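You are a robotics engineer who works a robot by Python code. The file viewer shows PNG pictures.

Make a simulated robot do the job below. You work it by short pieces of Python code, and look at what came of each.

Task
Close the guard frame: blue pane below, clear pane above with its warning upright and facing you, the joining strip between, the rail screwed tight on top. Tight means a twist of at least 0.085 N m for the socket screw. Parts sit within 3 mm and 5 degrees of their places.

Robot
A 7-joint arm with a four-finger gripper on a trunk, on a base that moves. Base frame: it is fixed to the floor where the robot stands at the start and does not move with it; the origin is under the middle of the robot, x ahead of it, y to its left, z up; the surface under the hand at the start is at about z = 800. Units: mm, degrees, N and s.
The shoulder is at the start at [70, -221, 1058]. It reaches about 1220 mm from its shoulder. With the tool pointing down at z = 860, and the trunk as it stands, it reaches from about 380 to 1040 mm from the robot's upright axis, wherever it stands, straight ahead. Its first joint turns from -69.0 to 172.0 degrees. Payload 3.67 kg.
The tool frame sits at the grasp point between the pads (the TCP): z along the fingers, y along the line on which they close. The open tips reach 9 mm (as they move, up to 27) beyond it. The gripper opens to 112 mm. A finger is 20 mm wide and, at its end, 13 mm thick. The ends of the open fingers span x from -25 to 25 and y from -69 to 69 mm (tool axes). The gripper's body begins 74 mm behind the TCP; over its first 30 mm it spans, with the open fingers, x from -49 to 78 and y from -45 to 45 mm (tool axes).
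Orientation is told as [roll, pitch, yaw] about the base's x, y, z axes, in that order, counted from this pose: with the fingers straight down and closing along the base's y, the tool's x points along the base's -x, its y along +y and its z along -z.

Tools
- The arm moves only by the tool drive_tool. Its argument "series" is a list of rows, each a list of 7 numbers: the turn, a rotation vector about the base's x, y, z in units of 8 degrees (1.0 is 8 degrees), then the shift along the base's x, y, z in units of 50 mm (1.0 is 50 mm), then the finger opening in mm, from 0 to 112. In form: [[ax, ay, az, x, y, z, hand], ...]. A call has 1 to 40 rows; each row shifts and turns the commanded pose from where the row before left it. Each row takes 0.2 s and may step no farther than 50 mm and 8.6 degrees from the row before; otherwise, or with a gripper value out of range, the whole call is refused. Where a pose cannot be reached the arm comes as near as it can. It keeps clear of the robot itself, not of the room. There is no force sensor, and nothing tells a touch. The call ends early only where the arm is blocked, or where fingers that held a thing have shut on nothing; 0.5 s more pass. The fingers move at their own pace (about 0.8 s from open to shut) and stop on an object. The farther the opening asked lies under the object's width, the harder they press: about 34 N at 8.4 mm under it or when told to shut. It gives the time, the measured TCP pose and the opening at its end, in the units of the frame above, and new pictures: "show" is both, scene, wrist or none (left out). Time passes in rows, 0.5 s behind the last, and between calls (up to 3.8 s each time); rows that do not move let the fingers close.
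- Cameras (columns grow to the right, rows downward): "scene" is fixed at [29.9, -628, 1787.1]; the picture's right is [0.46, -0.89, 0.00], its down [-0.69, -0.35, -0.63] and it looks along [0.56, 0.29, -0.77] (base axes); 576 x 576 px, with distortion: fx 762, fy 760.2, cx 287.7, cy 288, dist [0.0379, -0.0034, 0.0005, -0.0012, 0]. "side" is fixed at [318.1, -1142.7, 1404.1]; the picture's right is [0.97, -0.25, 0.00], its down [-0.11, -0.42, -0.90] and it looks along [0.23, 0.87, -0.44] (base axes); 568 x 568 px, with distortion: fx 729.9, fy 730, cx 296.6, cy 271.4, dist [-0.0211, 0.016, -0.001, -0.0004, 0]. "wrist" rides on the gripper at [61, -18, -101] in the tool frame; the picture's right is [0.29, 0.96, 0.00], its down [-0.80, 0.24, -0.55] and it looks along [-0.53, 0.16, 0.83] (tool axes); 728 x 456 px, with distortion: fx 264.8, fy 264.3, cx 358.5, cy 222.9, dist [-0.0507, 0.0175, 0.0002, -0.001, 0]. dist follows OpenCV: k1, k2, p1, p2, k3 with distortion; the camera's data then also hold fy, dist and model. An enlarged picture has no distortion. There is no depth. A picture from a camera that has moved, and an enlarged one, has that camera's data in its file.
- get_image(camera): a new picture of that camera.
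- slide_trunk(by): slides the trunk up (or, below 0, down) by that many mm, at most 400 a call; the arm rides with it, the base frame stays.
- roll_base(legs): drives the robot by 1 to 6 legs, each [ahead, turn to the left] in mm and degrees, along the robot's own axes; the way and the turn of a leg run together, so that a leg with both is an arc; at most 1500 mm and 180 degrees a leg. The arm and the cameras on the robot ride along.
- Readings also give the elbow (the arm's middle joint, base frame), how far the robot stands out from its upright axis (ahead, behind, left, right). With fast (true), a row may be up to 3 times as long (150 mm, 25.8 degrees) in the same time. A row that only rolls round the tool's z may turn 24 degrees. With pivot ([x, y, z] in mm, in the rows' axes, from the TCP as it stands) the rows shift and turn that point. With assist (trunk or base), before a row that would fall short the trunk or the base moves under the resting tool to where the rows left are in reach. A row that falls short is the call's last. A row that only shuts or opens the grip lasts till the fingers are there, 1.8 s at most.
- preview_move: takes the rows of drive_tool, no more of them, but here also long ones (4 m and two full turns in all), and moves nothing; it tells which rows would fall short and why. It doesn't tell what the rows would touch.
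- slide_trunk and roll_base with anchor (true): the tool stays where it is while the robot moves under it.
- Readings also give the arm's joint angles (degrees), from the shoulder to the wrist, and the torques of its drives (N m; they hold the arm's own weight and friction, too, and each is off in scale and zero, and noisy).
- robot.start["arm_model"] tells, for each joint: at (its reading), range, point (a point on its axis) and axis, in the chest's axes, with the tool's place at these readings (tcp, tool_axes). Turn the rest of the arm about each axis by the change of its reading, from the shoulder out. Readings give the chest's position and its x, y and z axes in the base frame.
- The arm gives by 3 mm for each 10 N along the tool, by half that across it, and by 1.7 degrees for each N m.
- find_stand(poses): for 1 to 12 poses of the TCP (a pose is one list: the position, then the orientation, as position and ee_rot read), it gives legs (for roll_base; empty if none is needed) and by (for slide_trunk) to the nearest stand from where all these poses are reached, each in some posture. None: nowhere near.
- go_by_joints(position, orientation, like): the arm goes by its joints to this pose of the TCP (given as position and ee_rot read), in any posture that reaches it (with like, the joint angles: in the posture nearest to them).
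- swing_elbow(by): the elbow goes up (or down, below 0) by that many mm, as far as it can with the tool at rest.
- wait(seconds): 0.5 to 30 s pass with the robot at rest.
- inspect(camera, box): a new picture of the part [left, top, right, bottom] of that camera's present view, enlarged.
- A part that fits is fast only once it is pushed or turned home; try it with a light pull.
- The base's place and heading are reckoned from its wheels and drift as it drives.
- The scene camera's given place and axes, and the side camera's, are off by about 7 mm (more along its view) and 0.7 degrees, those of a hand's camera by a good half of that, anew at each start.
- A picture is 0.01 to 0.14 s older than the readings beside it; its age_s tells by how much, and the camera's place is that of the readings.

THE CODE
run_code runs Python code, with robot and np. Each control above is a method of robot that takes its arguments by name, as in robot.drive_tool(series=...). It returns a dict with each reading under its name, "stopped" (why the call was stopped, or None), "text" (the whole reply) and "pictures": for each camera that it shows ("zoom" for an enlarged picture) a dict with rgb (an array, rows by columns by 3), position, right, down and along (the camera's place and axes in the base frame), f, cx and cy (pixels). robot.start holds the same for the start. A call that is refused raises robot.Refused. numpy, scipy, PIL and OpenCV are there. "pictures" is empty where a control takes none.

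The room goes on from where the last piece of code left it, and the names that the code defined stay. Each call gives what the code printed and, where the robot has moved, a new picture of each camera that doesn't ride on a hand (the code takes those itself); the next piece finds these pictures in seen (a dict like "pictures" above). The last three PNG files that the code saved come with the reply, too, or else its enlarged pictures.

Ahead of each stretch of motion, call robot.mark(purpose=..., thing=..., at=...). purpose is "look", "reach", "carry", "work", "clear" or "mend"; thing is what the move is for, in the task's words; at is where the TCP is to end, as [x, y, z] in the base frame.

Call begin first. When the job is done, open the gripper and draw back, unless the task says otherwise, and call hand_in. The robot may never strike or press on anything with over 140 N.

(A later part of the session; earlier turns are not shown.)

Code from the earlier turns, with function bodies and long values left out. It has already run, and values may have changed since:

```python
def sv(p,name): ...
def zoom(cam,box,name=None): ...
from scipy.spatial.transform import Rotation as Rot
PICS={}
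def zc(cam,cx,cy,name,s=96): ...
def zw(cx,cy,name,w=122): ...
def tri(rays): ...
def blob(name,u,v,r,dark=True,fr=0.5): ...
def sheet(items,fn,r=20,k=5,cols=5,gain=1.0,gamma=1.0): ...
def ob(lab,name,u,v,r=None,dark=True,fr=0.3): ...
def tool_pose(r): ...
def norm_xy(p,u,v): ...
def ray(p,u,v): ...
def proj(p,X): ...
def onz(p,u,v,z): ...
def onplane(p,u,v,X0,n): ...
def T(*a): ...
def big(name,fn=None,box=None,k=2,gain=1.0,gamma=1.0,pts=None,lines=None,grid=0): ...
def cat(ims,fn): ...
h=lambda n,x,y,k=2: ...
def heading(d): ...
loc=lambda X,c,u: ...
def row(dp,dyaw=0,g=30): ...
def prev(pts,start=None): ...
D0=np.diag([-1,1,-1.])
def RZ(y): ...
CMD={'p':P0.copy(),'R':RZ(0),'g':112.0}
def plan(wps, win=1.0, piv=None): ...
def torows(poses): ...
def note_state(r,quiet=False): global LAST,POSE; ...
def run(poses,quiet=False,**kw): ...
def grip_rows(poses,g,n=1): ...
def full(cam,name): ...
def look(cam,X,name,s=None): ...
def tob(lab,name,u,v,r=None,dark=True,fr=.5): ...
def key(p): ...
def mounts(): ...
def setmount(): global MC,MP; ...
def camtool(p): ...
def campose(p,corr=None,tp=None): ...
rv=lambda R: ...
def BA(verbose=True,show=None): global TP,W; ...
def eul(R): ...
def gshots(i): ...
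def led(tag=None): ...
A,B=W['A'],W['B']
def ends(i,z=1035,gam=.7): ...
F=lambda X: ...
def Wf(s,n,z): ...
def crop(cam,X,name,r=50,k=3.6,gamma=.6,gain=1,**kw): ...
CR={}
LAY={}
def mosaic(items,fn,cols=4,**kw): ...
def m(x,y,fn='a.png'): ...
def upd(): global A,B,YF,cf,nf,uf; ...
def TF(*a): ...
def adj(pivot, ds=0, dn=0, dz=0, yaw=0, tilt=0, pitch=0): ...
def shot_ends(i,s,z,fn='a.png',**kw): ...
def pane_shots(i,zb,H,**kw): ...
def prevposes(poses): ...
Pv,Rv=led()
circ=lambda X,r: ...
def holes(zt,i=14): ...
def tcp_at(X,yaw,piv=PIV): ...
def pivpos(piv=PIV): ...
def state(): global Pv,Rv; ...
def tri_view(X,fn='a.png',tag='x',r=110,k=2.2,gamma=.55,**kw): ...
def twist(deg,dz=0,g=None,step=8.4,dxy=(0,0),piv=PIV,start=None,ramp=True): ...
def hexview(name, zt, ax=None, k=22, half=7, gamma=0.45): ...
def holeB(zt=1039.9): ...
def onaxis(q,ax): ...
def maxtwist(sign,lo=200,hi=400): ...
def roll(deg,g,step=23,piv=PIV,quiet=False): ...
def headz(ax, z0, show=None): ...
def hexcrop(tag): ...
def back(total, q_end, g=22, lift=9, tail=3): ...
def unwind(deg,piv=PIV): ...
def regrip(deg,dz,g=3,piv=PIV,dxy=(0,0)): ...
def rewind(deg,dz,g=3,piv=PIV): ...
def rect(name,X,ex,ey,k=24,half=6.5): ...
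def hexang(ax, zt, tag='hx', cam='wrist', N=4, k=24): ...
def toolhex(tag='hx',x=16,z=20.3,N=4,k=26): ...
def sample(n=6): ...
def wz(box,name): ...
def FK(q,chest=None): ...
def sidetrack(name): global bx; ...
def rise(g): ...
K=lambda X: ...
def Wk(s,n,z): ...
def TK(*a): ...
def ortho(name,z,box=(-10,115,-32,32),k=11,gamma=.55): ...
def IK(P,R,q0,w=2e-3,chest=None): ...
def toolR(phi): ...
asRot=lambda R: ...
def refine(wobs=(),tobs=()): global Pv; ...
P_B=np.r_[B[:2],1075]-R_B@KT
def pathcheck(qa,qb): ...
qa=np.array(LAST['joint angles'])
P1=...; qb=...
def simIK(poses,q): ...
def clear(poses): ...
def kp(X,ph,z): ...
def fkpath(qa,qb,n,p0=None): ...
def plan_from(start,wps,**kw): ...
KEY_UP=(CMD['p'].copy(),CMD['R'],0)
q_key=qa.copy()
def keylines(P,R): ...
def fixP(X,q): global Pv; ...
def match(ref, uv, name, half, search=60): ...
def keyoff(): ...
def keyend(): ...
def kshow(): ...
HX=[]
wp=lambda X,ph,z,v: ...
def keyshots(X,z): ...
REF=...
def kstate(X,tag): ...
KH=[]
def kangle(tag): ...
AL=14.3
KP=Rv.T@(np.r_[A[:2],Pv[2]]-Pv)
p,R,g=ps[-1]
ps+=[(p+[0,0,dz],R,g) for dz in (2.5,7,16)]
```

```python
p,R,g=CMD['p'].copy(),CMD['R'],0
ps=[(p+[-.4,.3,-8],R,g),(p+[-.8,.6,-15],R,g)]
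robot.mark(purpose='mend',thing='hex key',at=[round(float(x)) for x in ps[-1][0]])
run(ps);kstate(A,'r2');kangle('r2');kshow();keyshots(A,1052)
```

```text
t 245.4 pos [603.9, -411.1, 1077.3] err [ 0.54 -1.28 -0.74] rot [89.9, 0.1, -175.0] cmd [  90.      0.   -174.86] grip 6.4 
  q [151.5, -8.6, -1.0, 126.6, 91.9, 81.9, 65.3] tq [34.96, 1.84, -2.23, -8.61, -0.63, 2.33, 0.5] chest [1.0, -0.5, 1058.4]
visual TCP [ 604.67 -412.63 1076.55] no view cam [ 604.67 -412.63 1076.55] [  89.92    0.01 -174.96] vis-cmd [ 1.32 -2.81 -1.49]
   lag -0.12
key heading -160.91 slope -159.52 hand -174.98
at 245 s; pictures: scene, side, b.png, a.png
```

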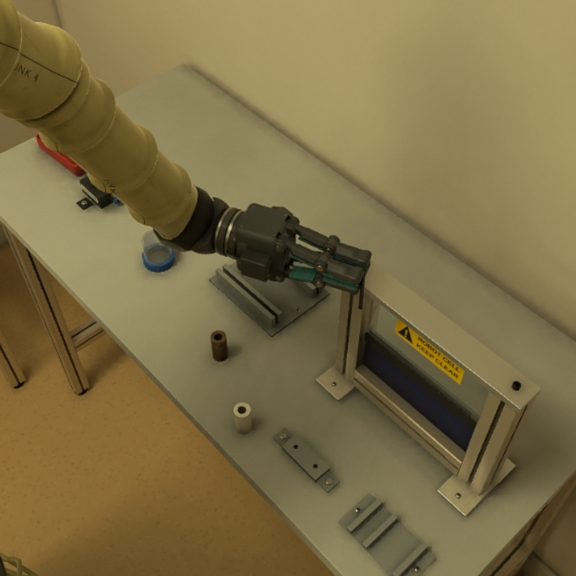

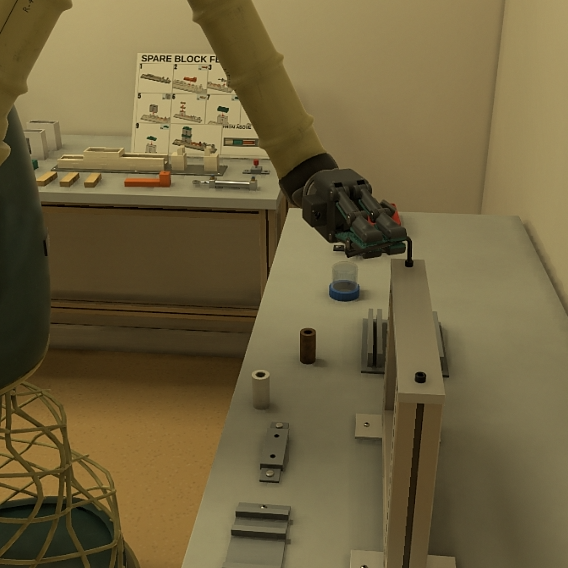

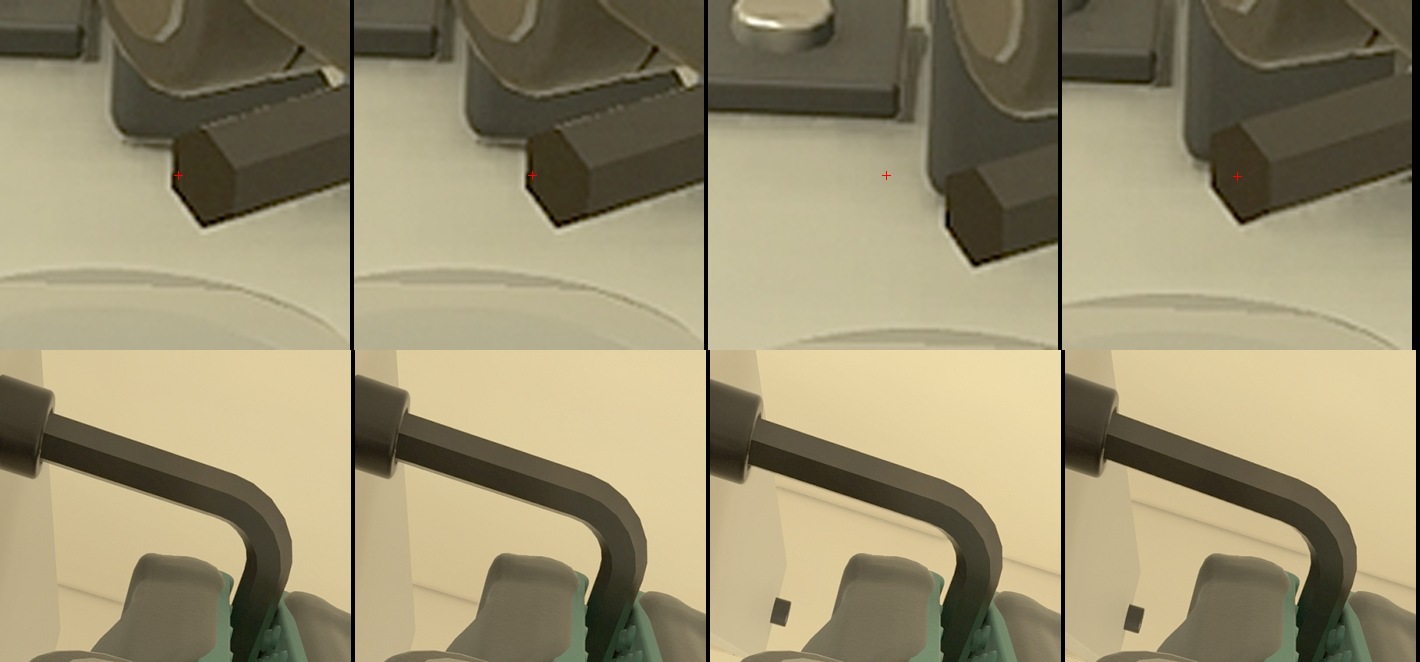

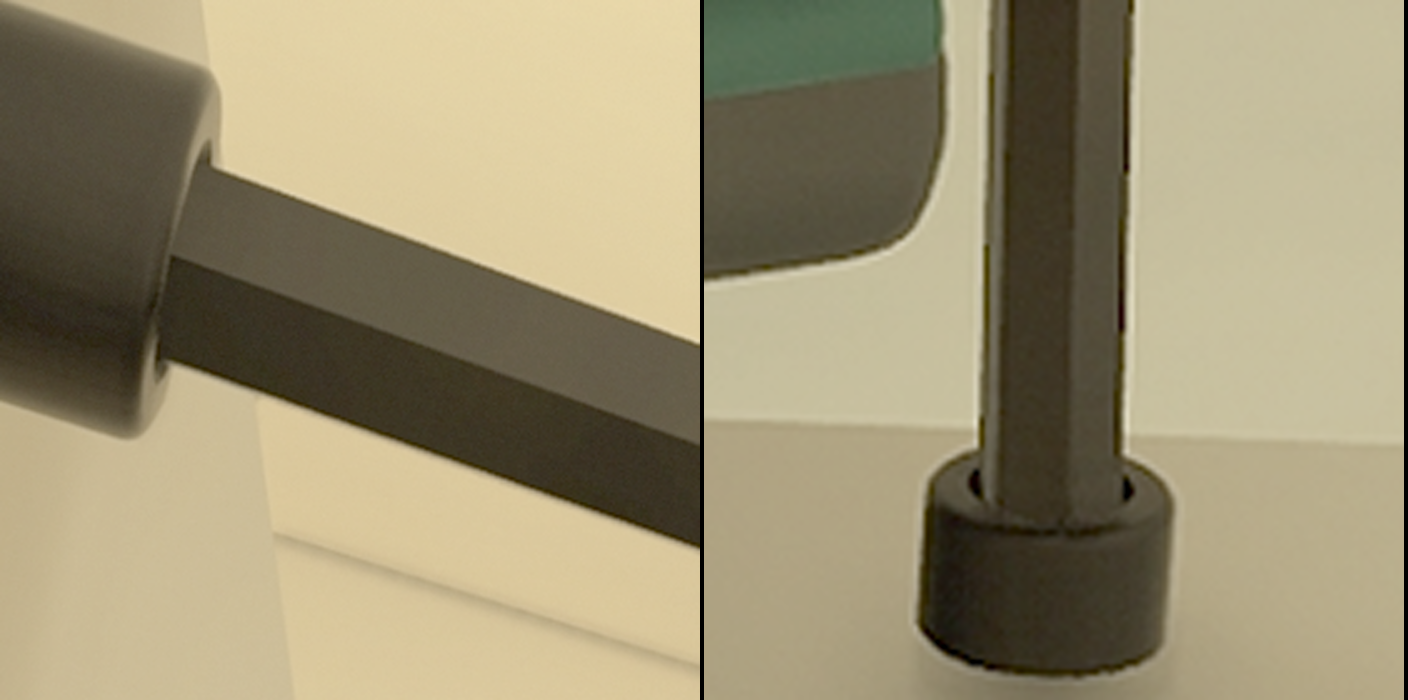

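```python
def plane(a,b):
    o,d1=ray(*a);o,d2=ray(*b);n=np.cross(d1,d2);return o,n/np.linalg.norm(n)
o1,n1=plane(m(215,168),m(699,343));o1b,n1b=plane(m(162,358),m(699,547));n1=(n1+n1b)/2
o2,n2=plane(m(1051,470),m(1060.5,0))
d=np.cross(n1,n2);d/=d[2];print('lean deg x,y',np.degrees(d[:2]),'mm at 31',31*d[:2],n1,n2)
print(proj('sck',np.r_[A[:2],1046]),proj('sck',np.r_[A[:2],1066]))
```

```text
lean deg x,y [-1.2   4.16] mm at 31 [-0.65  2.25] [-0.99  0.11 -0.03] [ 0.92 -0.39  0.05]
[281.96 316.92] [288.8  223.78]
at 245 s; pictures: none, as the robot has not moved
```

```python
ps=twist(4.0,dxy=(.5,-1.7),piv=KP)
p,R,g=ps[-1]
ps+=[(p+[0,0,3],R,g)]
robot.mark(purpose='mend',thing='hex key',at=[round(float(x)) for x in ps[-1][0]])
run(ps);kstate(A,'r3');kangle('r3');kshow();keyshots(A,1052)
```

```text
t 246.3 pos [602.7, -413.4, 1078.5] err [-0.43  0.68 -2.54] rot [90.0, 0.0, -170.9] cmd [  90.      0.   -170.86] grip 6.4 
  q [152.9, -8.5, -1.2, 128.9, 87.5, 80.0, 66.8] tq [33.25, 3.57, -4.11, -9.79, -0.91, 1.93, 0.6] chest [0.6, -0.6, 1057.9]
visual TCP [ 603.4  -413.3  1078.04] no view cam [ 603.4  -413.3  1078.04] [  89.96    0.09 -170.83] vis-cmd [ 0.27  0.77 -3.  ]
   lag -0.01
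key heading -157.55 slope -155.29 hand -170.87
at 246 s; pictures: scene, side, b.png, a.png
```

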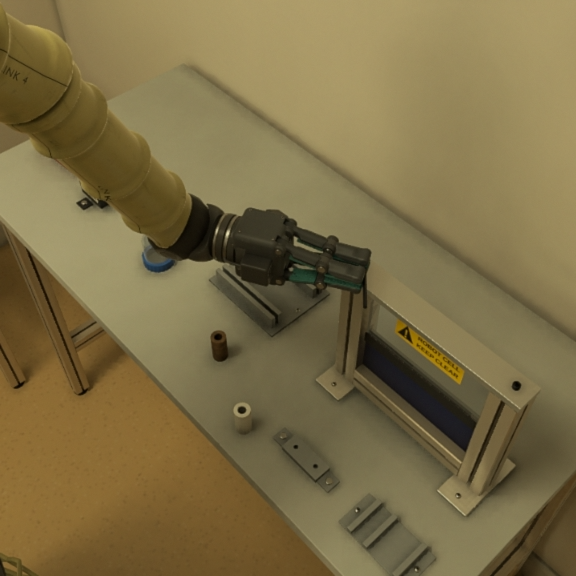

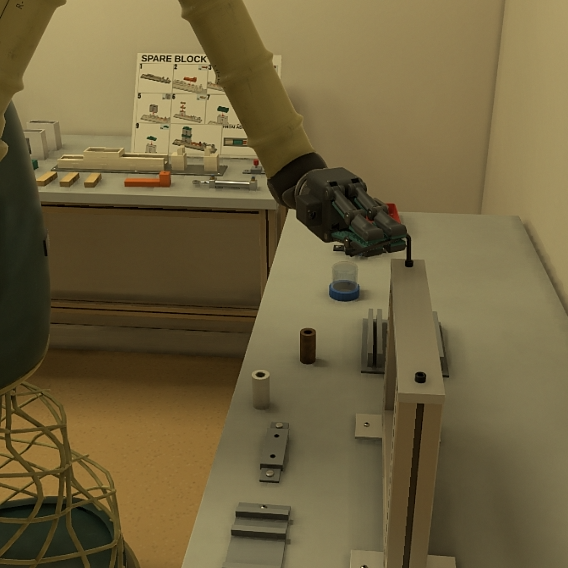

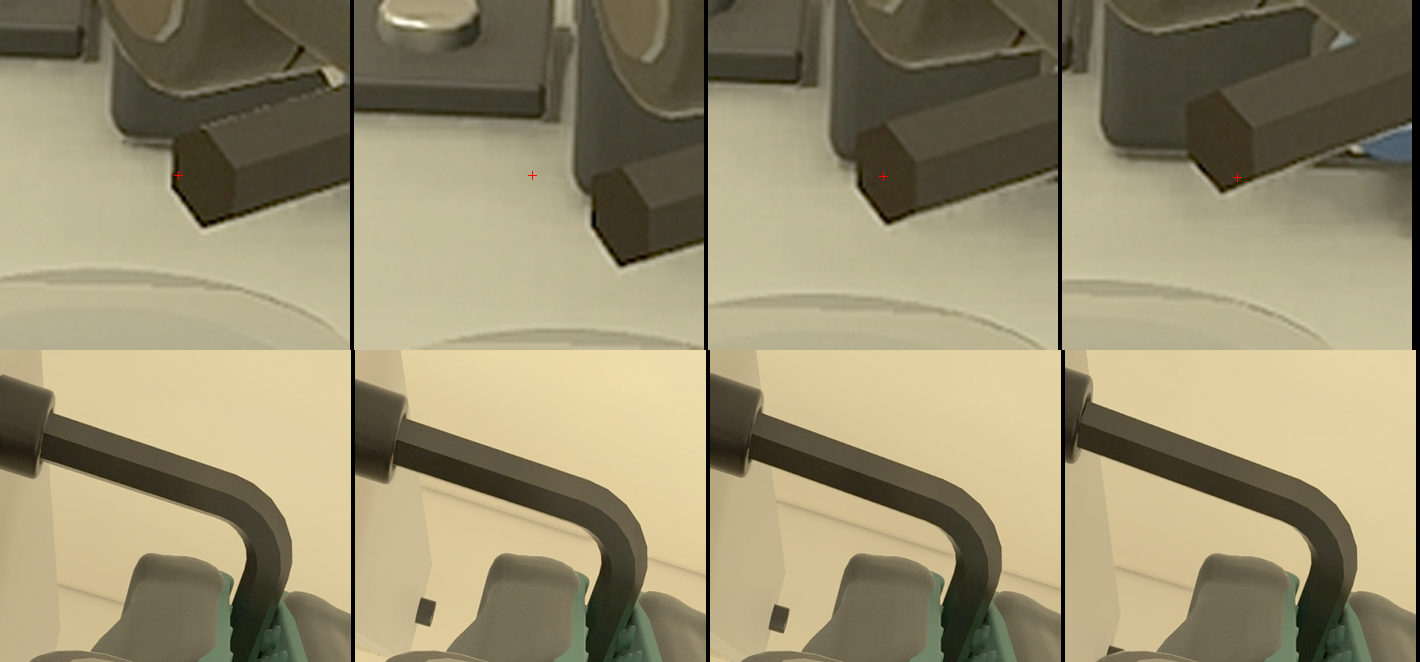

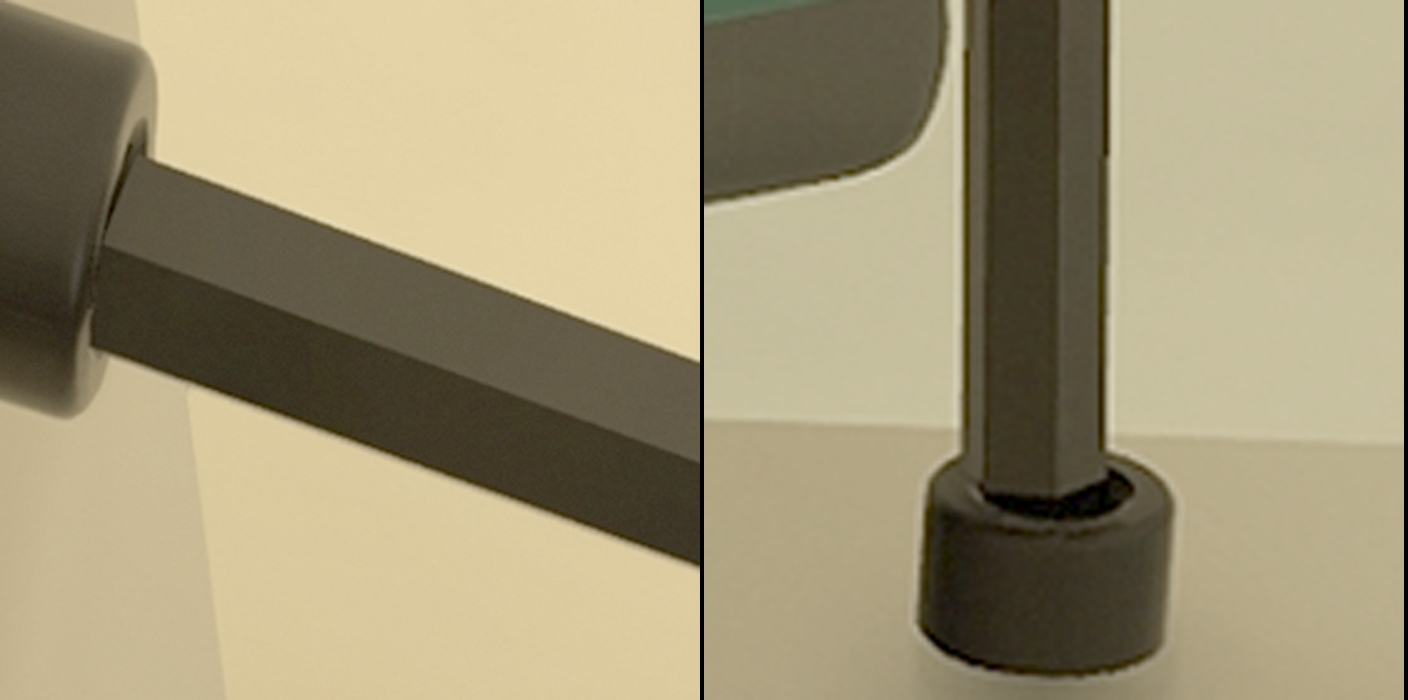

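```python
p,R,g=CMD['p'].copy(),CMD['R'],0
ps=[(p+[0,0,5],R,g),(p+[0,0,17],R,g)]
robot.mark(purpose='clear',thing='first socket screw',at=[round(float(x)) for x in ps[-1][0]])
run(ps);kstate(A,'r4');keyshots(A,1058)
HX.clear();hexang(A,1045.9,cam='side');hexang(A,1045.9,cam='wrist');cat(HX+KH[-2:],'b.png')
print(headz(A,1046),headz(B,1046))
```

```text
t 247.3 pos [603.9, -414.2, 1097.8] err [ 0.77 -0.12 -0.24] rot [90.0, 0.0, -170.9] cmd [  90.      0.   -170.86] grip 6.4 
  q [154.8, -8.4, -1.3, 128.7, 87.5, 79.7, 64.7] tq [31.83, 3.6, -4.25, -8.15, -0.76, 1.88, 0.45] chest [0.7, -0.5, 1057.9]
visual TCP [ 604.23 -414.53 1096.16] no view cam [ 604.23 -414.53 1096.16] [  89.94   -0.06 -170.79] vis-cmd [ 1.1  -0.46 -1.88]
   lag 0.01
hex 28.0 r 2.5 off -0.04 -0.52 rel to hand 18.8
hex 29.0 r 2.5 off 1.02 -0.28 rel to hand 19.8
1045.9437477378704 1045.9657444237364
at 247 s; pictures: scene, side, a.png, b.png
```

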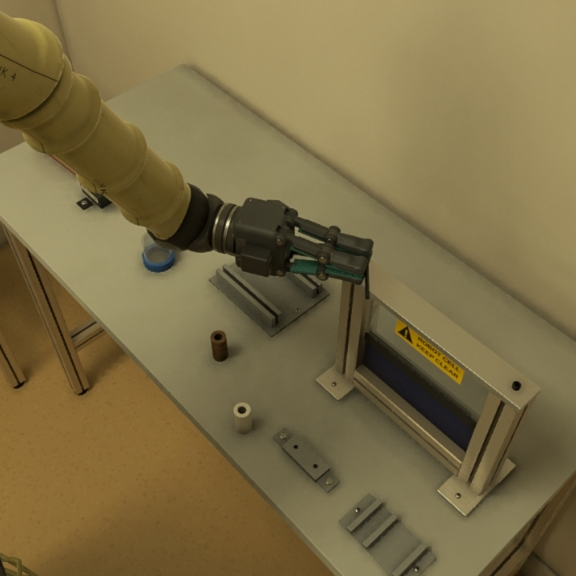

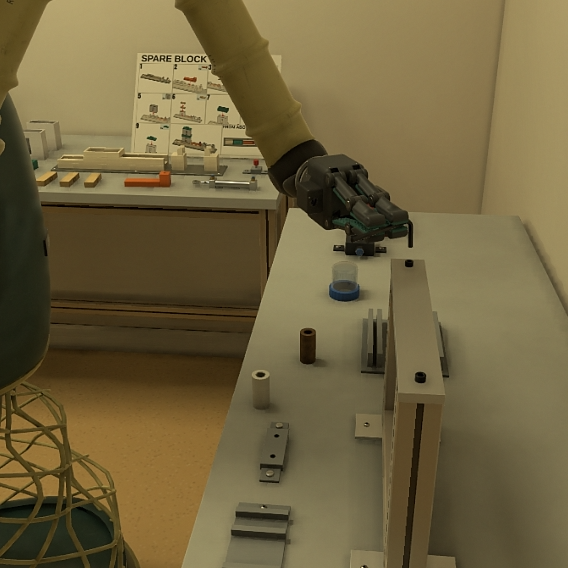

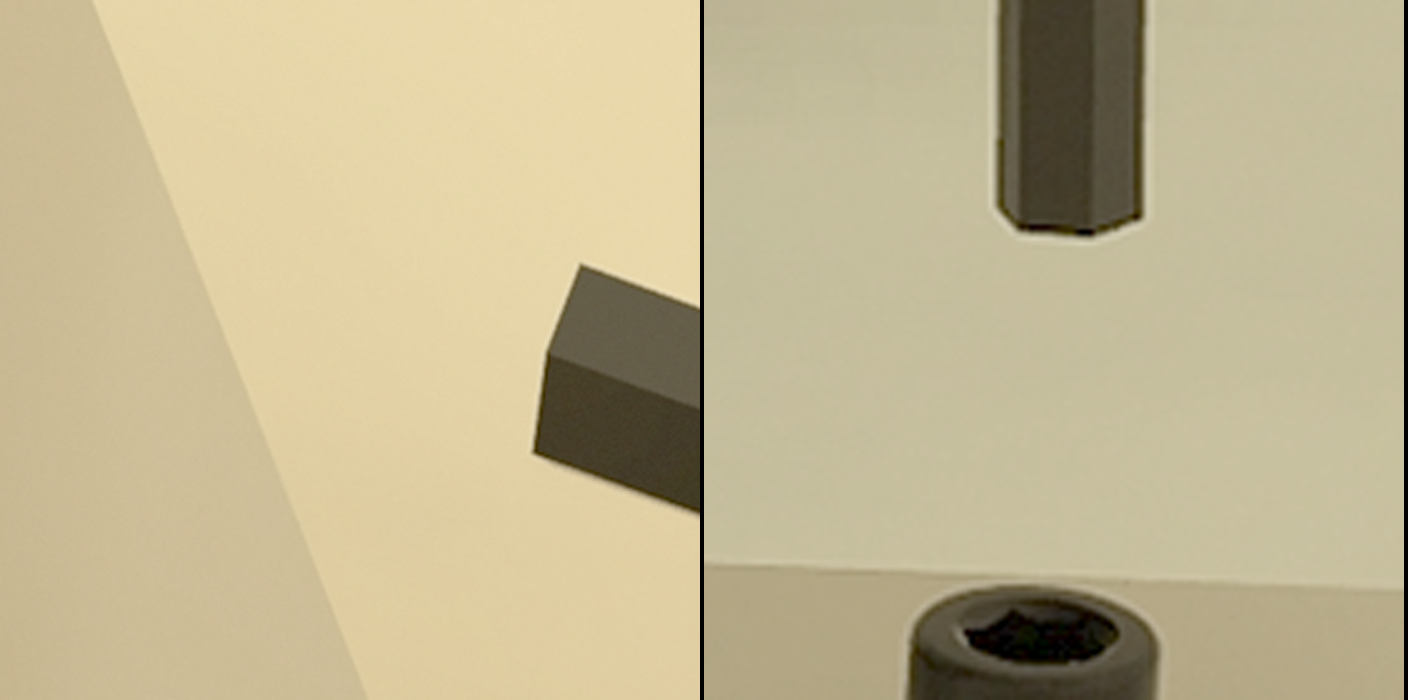

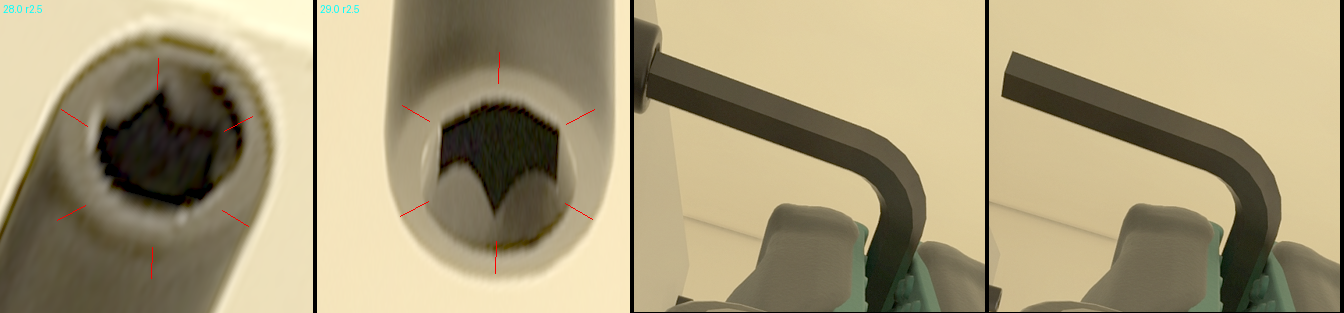

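```python
tip=Pv+Rv@[35.5,-32.8,17];cor=Pv+Rv@[35,0,14.5];end=cor+92.4*Rv@[-np.cos(np.radians(AL)),0,np.sin(np.radians(AL))]
mosaic([('side',(tip+cor)/2,'s1'),('side',end,'s2'),('scene',(end*3+cor)/4,'c1'),('wrist',np.r_[A[:2],1046],'w1')],'a.png',cols=2,r=110,k=3,gamma=.55)
big('kh_r4',box=(0,50,450,450),k=2.5,gamma=.55).save('b.png');CR['kh_r4']=(0,50,2.5);LAY['b.png']=(2000,1,['kh_r4'])
print(REF.keys(),REF['X'],REF['H']); print(P1,P_B,qa,qb,q_key,KEY_UP)
```

```text
dict_keys(['w', 's', 'wp', 'sp', 'head', 'tipw', 'tips', 'H', 'X']) [ 641.81 -424.41 1030.22] [ 641.84 -424.43 1046.07]
[ 461.03 -682.96 1118.5 ] [ 541.   -685.05 1108.5 ] [ 167.7   23.6  -45.   128.1   -0.6  -30.4 -118.3] [165.93  18.37 -69.34 130.09 -68.1   85.94 118.44] [ 167.7   23.6  -45.   128.1   -0.6  -30.4 -118.3] (array([ 404.71, -577.71,  878.24]), Rotation.from_matrix(array([[ 0.34, -0.94, -0.05],
                            [ 0.93,  0.34, -0.13],
                            [ 0.14,  0.  ,  0.99]])), 0)
at 247 s; pictures: a.png, b.png
```

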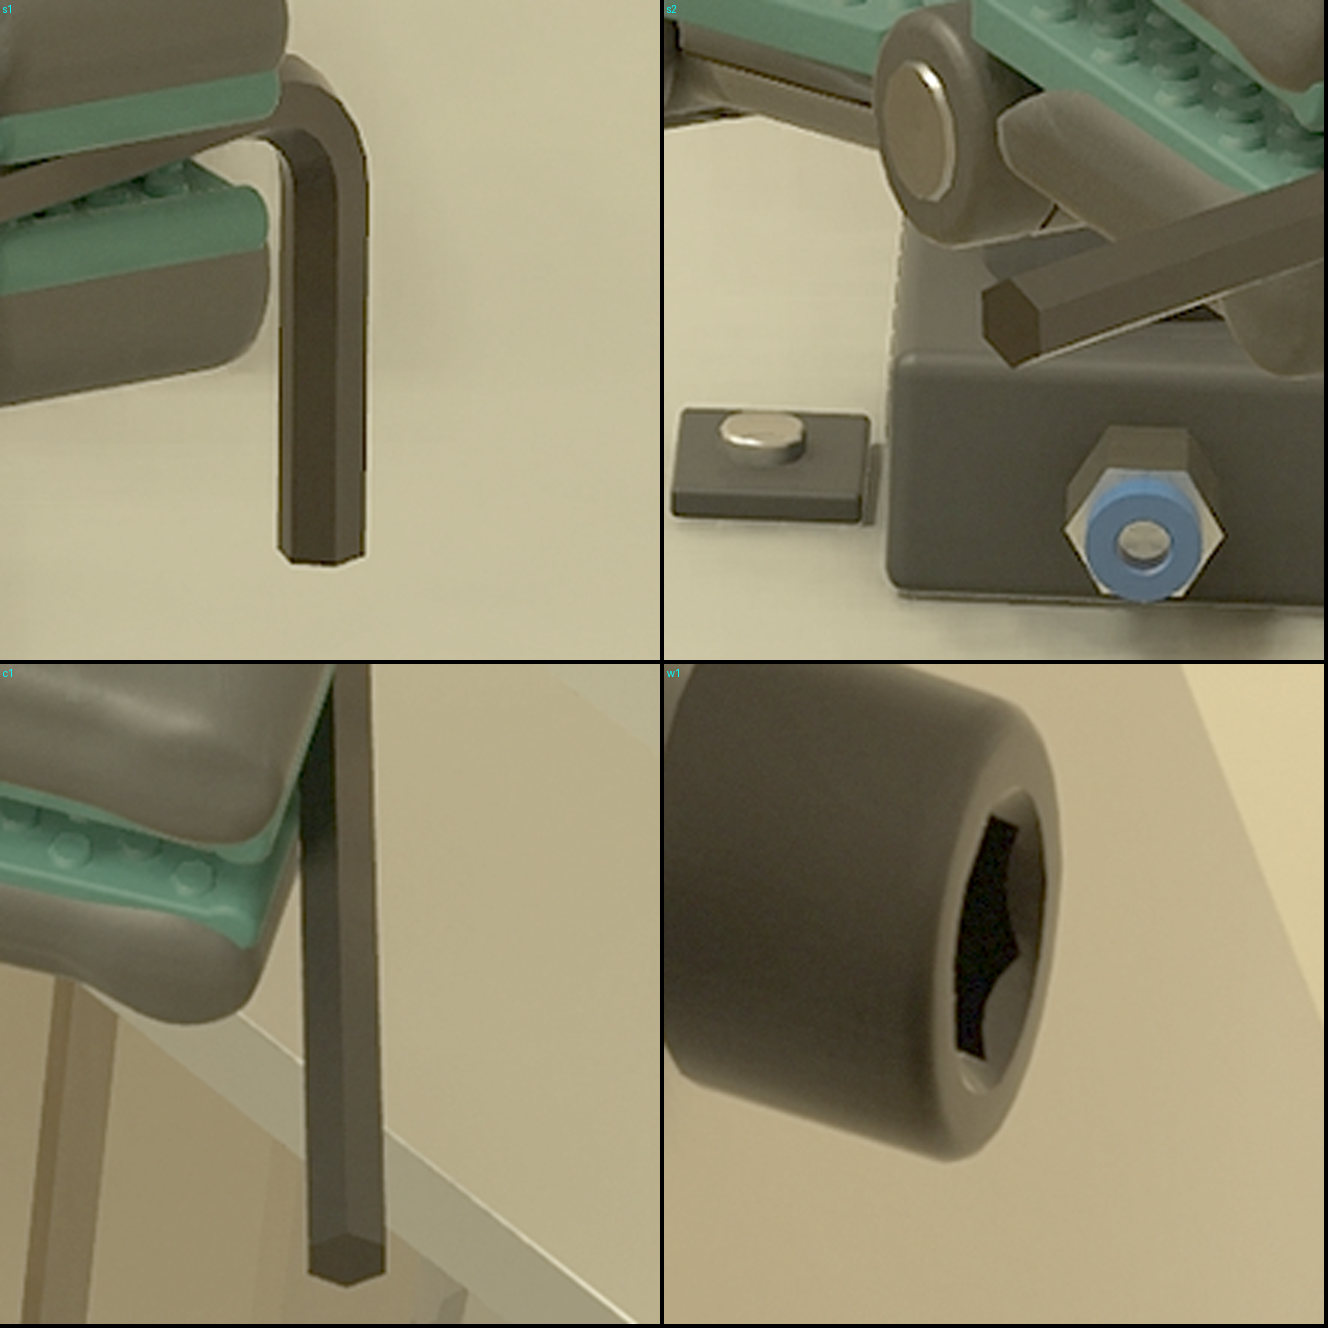

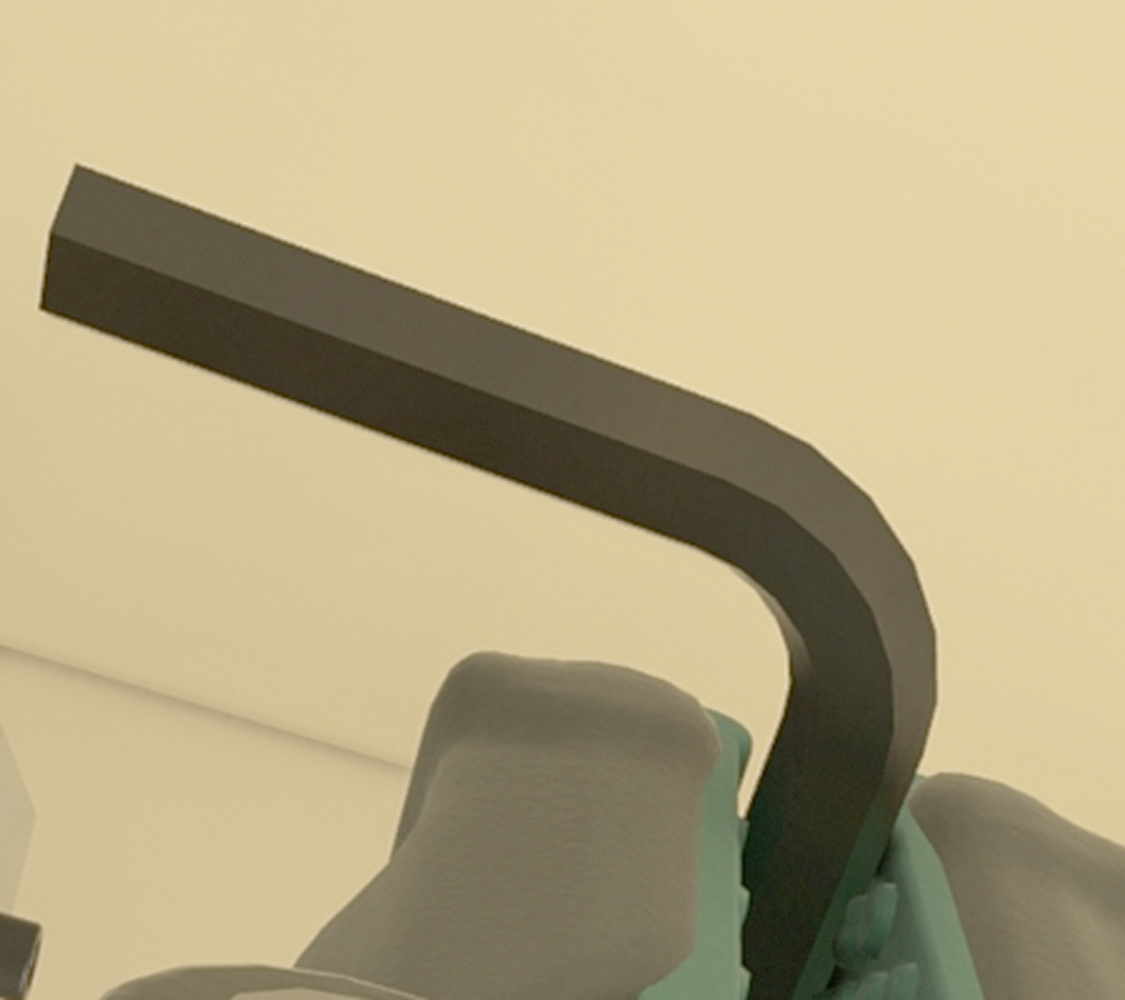

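```python
from scipy.optimize import least_squares
LS,LL=32.8,92.4
def keyR(hd,pit,rol): # x: along the long leg toward the bend, z: up the short leg
    return Rot.from_euler('ZYX',[hd,pit,rol],degrees=True).as_matrix()
def keyfit(pts,lines,heads,x0):
    # pts: (obs,'tip'|'end'); lines: (obs,'s'|'l'); heads: (obs, X)
    RP=[(ray(*o),PICS[o[0]]['cam']=='wrist',w) for o,w in pts];RL=[(ray(*o),PICS[o[0]]['cam']=='wrist',w) for o,w in lines];RH=[(ray(*o),X) for o,X in heads]
    def res(x):
        c=x[:3];R=keyR(*x[3:6]);dp=x[6:9];r=[]
        for (o,d),w,n in RP:
            X=c-(R[:,2]*x[9] if n=='tip' else R[:,0]*x[10]);r+=list(np.cross(X-o-w*dp,d))
        for (o,d),w,n in RL:
            nn=np.cross(R[:,2] if n=='s' else R[:,0],d);r.append((c-o-w*dp)@nn/np.linalg.norm(nn))
        for (o,d),X in RH: r+=list(np.cross(X-o-dp,d))
        return np.r_[r,dp*.15,(x[9]-LS)*.2,(x[10]-LL)*.2]
    s=least_squares(res,np.r_[x0,0,0,0,LS,LL]);print('fit',s.x,'res',s.fun);return s.x
x=keyfit([(m(321,551),'tip'),(m(1011.5,322),'end'),(m(347,1260),'end'),(m(58.5,237,'b.png'),'tip')],[(m(324,220),'s'),(m(338,850),'l'),(m(697.5,471,'b.png'),'s')],[(m(995,942),np.r_[A[:2],1046])],np.r_[cor,23,0,0])
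Rk_w=keyR(*x[3:6]);Pv2=Pv+x[6:9]
KC=Rv.T@(x[:3]-Pv2);KR=Rv.T@Rk_w;KT2=KC-KR[:,2]*x[9];print('corner',KC,'tip',KT2,'AL',x[3]-180-eul(Rv)[2]);print(KR)
```

```text
fit [ 641.12 -421.75 1097.16   24.91   -0.12   -3.93   -1.06    0.4     0.35   33.42   92.69] res [ 0.04 -0.03 -0.03  0.01  0.02  0.04  0.05 -0.    0.04  0.07 -0.01  0.05 -0.1   0.15  0.01 -0.06  0.01 -0.02 -0.16  0.06  0.05  0.12  0.06]
corner [36.26  0.67 13.55] tip [ 36.96 -32.66  15.76] AL 15.758404034950388
[[ 0.96 -0.27 -0.02]
 [ 0.   -0.07  1.  ]
 [-0.27 -0.96 -0.07]]
at 247 s; pictures: none, as the robot has not moved
```

```python
KT=KT2.copy();LS,LL=x[9],x[10];AL=15.8
def kq(X,hd,z):
    R=keyR(hd,0,0)@KR.T;return (np.r_[X[:2],z]-R@KT,asRot(R),0)
w1=kq(Wf(90,12,0),36,1078);w2=kq(Wf(10,35,0),62,1082);w3=kq(Wf(-95,10,0),90,1070);w4=kq(B,95,1060);w5=kq(B,95,1053)
ps=plan([(*w1,22),(*w2,25),(*w3,25),(*w4,14),(*w5,6)],win=1.5);print(len(ps));clear(ps)
KP=KT.copy()
tw=twist(-40,piv=KP,step=4,start=ps[-1]);clear(tw);prevposes(ps+tw)
print(simIK(ps+tw,LAST['joint angles']).round(0))
print([round((p+R.as_matrix()@D0@KT)[2],1) for p,R,g in ps]);print(ps[-1][1].as_euler('xyz',degrees=True))
```

```text
16
clearance [21.0, 26.0, 30.0, 32.0, 33.0, 36.0, 37.0, 35.0, 31.0, 28.0, 25.0, 22.0, 18.0, 13.0, 8.0, 6.0] lowest 1046.7196105836333
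clearance [6.0, 6.0, 6.0, 6.0, 6.0, 6.0, 6.0, 6.0, 6.0, 6.0] lowest 1046.7196105836333
every row is in reach
[[156.  -8.  -2. 130.  85.  78.  65.]
 [158.  -6.  -4. 132.  79.  75.  65.]
 [160.  -3.  -6. 134.  70.  71.  66.]
 [162.  -0.  -9. 136.  59.  69.  68.]
 [164.   3. -13. 138.  47.  68.  71.]
 [166.   8. -18. 139.  35.  66.  72.]
 [168.  12. -22. 139.  22.  65.  73.]
 [170.  14. -28. 139.   9.  63.  78.]
 [170.  14. -35. 139.  -5.  61.  86.]
 [170.  15. -42. 138. -19.  61.  93.]
 [170.  17. -47. 135. -32.  62.  99.]
 [170.  18. -52. 133. -43.  64. 104.]
 [170.  20. -54. 131. -49.  65. 106.]
 [170.  21. -56. 130. -52.  66. 107.]
 [170.  22. -56. 130. -53.  67. 107.]
 [170.  22. -56. 130. -53.  67. 107.]
 [169.  21. -55. 132. -47.  67. 105.]
 [168.  19. -54. 133. -42.  66. 103.]
 [167.  18. -53. 135. -36.  66. 102.]
 [166.  16. -52. 136. -29.  66. 101.]
 [165.  15. -50. 137. -23.  66. 100.]
 [164.  13. -49. 138. -17.  66.  99.]
 [163.  11. -47. 139. -11.  66.  98.]
 [161.   9. -46. 139.  -4.  65.  98.]
 [160.   7. -44. 140.   2.  65.  97.]
 [158.   5. -43. 140.   9.  64.  97.]]
[np.float64(1067.4), np.float64(1072.6), np.float64(1077.2), np.float64(1079.1), np.float64(1080.0), np.float64(1081.0), np.float64(1081.3), np.float64(1079.7), np.float64(1077.2), np.float64(1074.7), np.float64(1072.2), np.float64(1069.1), np.float64(1064.7), np.float64(1059.8), np.float64(1054.9), np.float64(1053.0)]
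[  86.22   -1.21 -100.71]
at 247 s; pictures: scene, side
```

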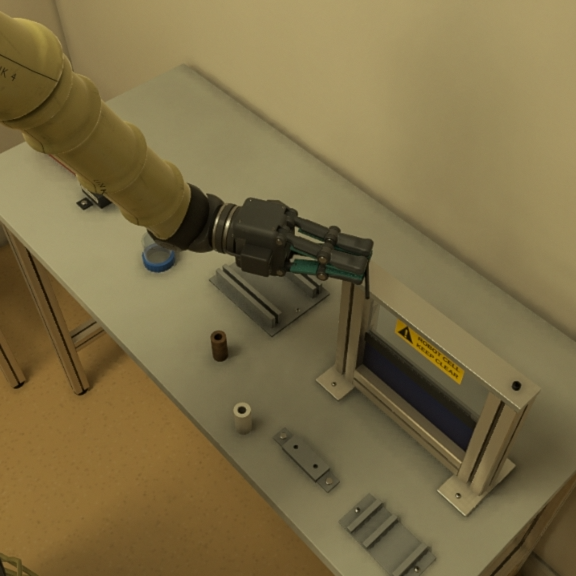

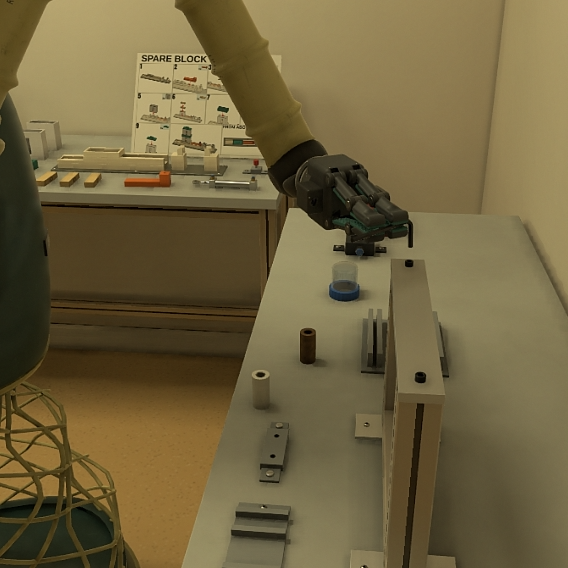

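```python
robot.mark(purpose='reach',thing='second socket screw',at=[round(float(x)) for x in ps[-1][0]])
run(ps);state()
def kviews(X):
    tip=Pv+Rv@KT;cor=Pv+Rv@KC;end=cor-LL*Rv@KR[:,0];H=np.r_[X[:2],1046]
    mosaic([('side',(tip+H)/2,'s1'),('scene',(tip+H)/2,'c1'),('wrist',(tip+H)/2,'w1'),('side',end,'s2'),('scene',end*.85+cor*.15,'c2'),('wrist',tip*.35+cor*.65,'w2')],'a.png',cols=3,r=100,k=2.6,gamma=.55)
kviews(B)
```

```text
t 250.7 pos [539.0, -681.8, 1087.0] err [ 0.33  0.69 -0.4 ] rot [86.1, -0.9, -100.6] cmd [  86.22   -1.21 -100.71] grip 6.1 
  q [161.5, 17.3, -58.4, 129.9, -51.5, 74.6, 113.7] tq [20.97, -23.38, -3.12, -10.13, 0.5, 1.79, 0.49] chest [0.6, -0.5, 1058.1]
visual TCP [ 538.44 -682.34 1085.59] no view cam [ 538.44 -682.34 1085.59] [  86.     -0.99 -100.56] vis-cmd [-0.23  0.15 -1.82]
at 251 s; pictures: scene, side, a.png
```

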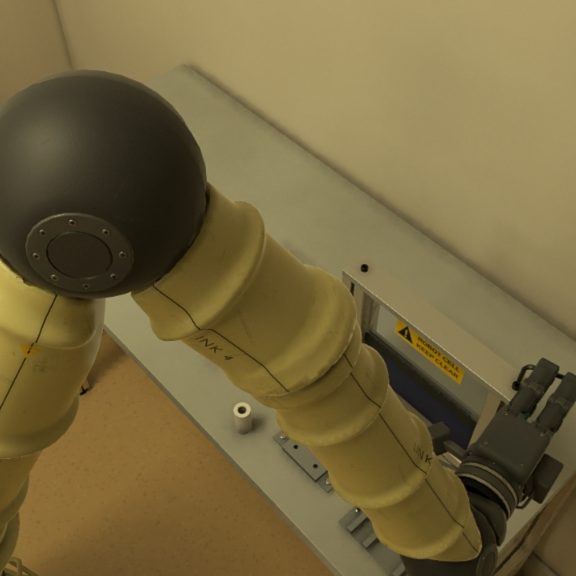

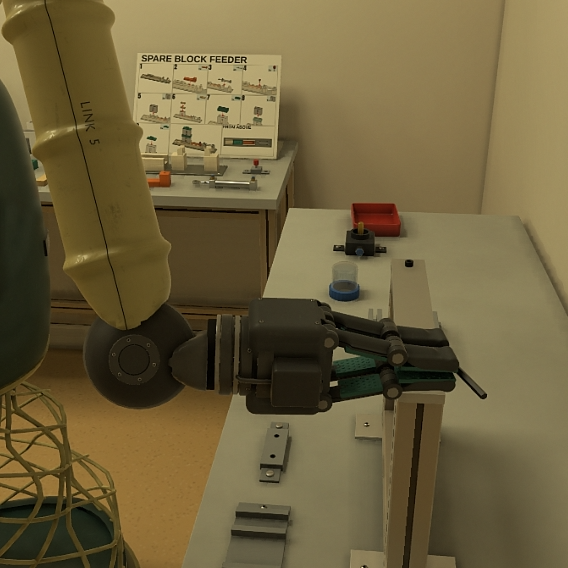

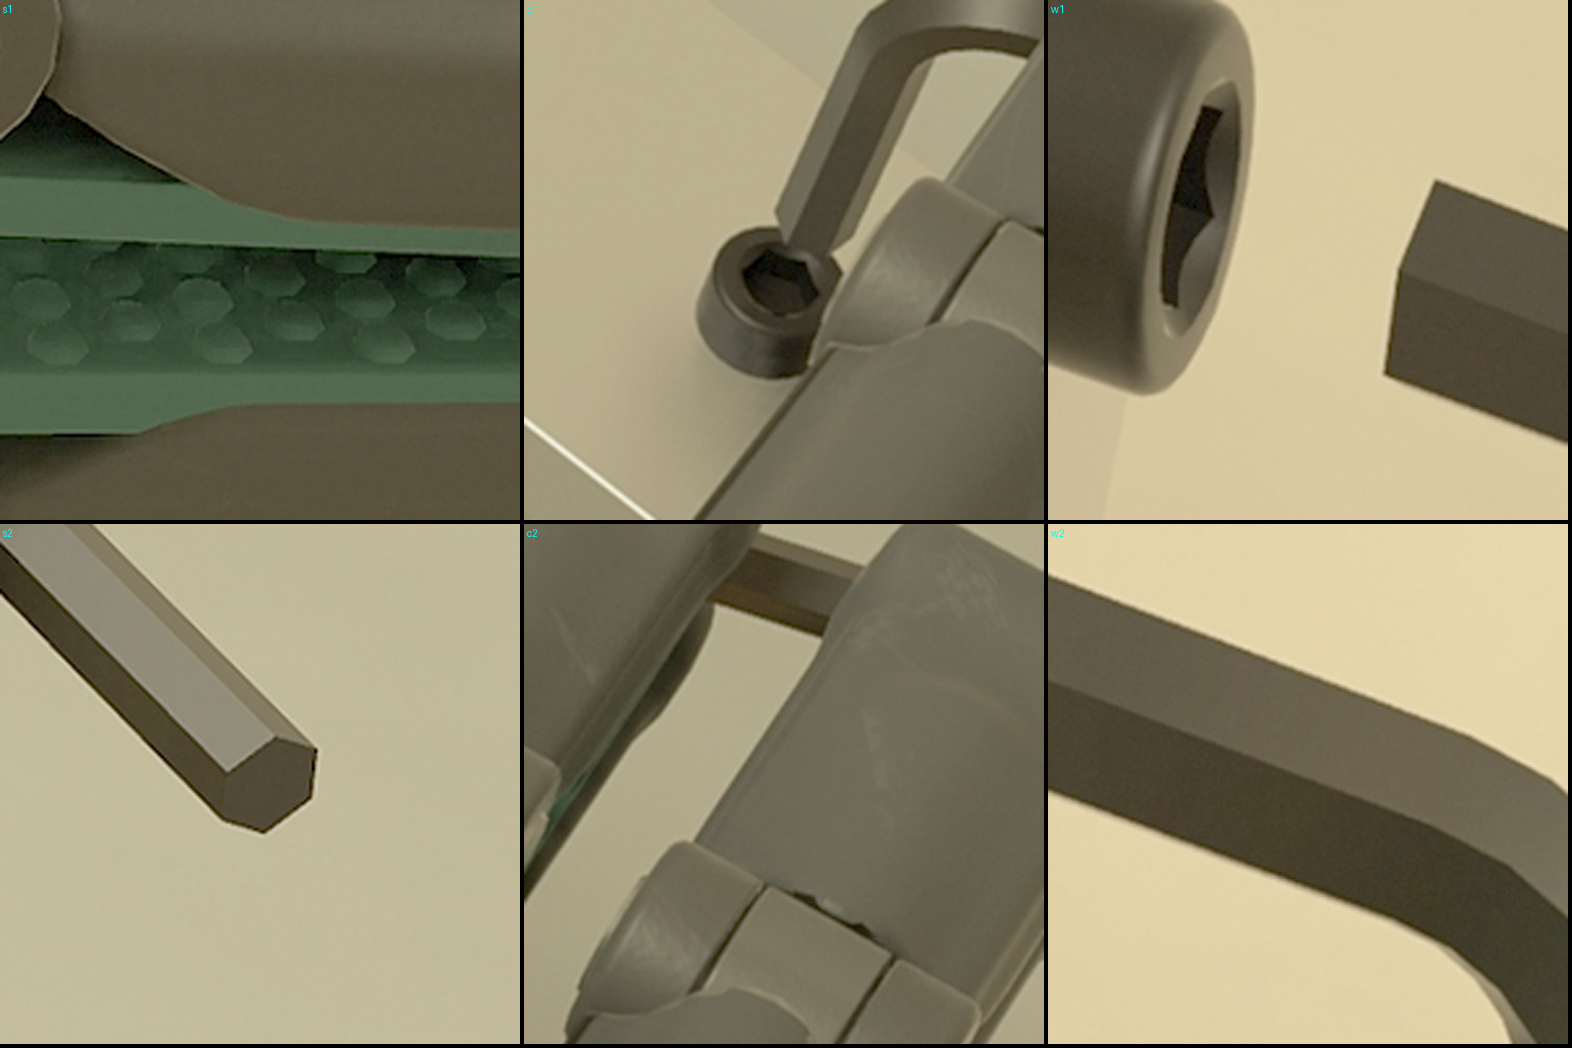

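```python
def onz(o,z):
    p,d=ray(*o);return p+d*(z-p[2])/d[2]
HB=onz(m(780,281),1046);print(HB,B)
x=keyfit([(m(813,224),'tip'),(m(1410.5,277),'tip'),(m(269,785),'end')],[(m(891,51),'s'),(m(46.5,558),'l'),(m(790,585),'l'),(m(1405,817),'s')],[(m(1200,210),HB)],np.r_[Pv+Rv@KC,95,0,0])
tipw=x[:3]-keyR(*x[3:6])[:,2]*x[9];print('tip off',tipw-HB)
fixP(HB,m(1200,210));X,e=T(m(813,224),m(1410.5,277));print(X-HB,e)
HX.clear();hexang(HB,1046,cam='scene');hexang(HB,1046,cam='wrist');cat(HX,'b.png')
```

```text
[ 558.67 -649.34 1046.  ] [ 558.74 -649.4  1030.2 ]
fit [ 559.59 -650.06 1084.85   94.37   -0.03   -2.01   -0.06   -0.35    0.36   33.65   92.55] res [ 0.02  0.    0.01  0.    0.01  0.   -0.    0.01  0.01  0.03  0.02 -0.    0.    0.   -0.    0.01 -0.01 -0.05  0.05  0.05 -0.03]
tip off [ 2.1  -0.62  5.23]
[ 2.1  -0.61  5.22] [0.01, 0.01]
hex 34.5 r 2.5 off -0.06 -0.1 rel to hand 15.1
hex 34.0 r 2.5 off 0.34 -0.14 rel to hand 14.6
at 251 s; pictures: b.png
```

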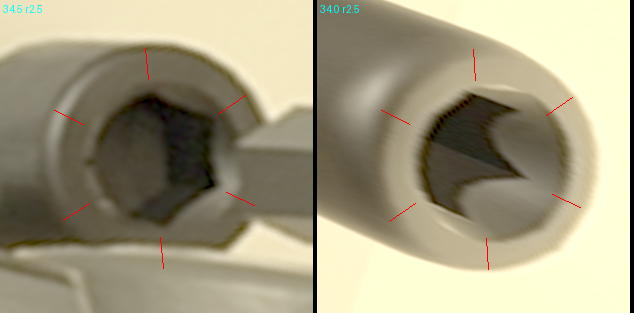

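```python
def kupdate(x,P0):
    global KC,KR,KT,AL
    Rw=keyR(*x[3:6]);KC=Rv.T@(x[:3]-P0-x[6:9]);KR=Rv.T@Rw;KT=KC-KR[:,2]*x[9];AL=(x[3]-180-eul(Rv)[2])%360;print('corner',KC,'tip',KT,'AL',AL)
state();kupdate(x,Pv)
def kmove(d,dR=None,start=None):
    p,R,g=start or (CMD['p'],CMD['R'],CMD['g']);q=p+R.apply(D0@KT)+np.array(d,float);R2=R if dR is None else dR*R
    return (q-R2.apply(D0@KT),R2,g)
dR=Rot.from_matrix(keyR(94.4,0,0)@keyR(*x[3:6]).T)
ps=[kmove([-2.1,.6,-3.2],dR)]
run(ps);state();kviews(B)
```

```text
visual TCP [ 538.44 -682.34 1085.59] no view cam [ 538.44 -682.34 1085.59] [  86.     -0.99 -100.56] vis-cmd [-0.23  0.15 -1.82]
corner [35.99  0.52 14.86] tip [ 36.86 -32.94  18.31] AL 14.9526328546131
t 251.4 pos [537.0, -682.1, 1083.6] err [-0.82 -0.31 -1.47] rot [84.5, -1.4, -100.7] cmd [  84.28   -1.76 -100.64] grip 6.1 
  q [159.5, 15.4, -59.3, 130.0, -51.6, 75.1, 115.6] tq [21.27, -22.4, -3.37, -10.26, 0.61, 1.68, 0.54] chest [0.5, -1.1, 1055.2]
visual TCP [ 537.26 -681.4  1082.84] no view cam [ 537.26 -681.4  1082.84] [  84.56   -1.47 -100.66] vis-cmd [-0.56  0.39 -2.24]
at 251 s; pictures: scene, side, a.png
```

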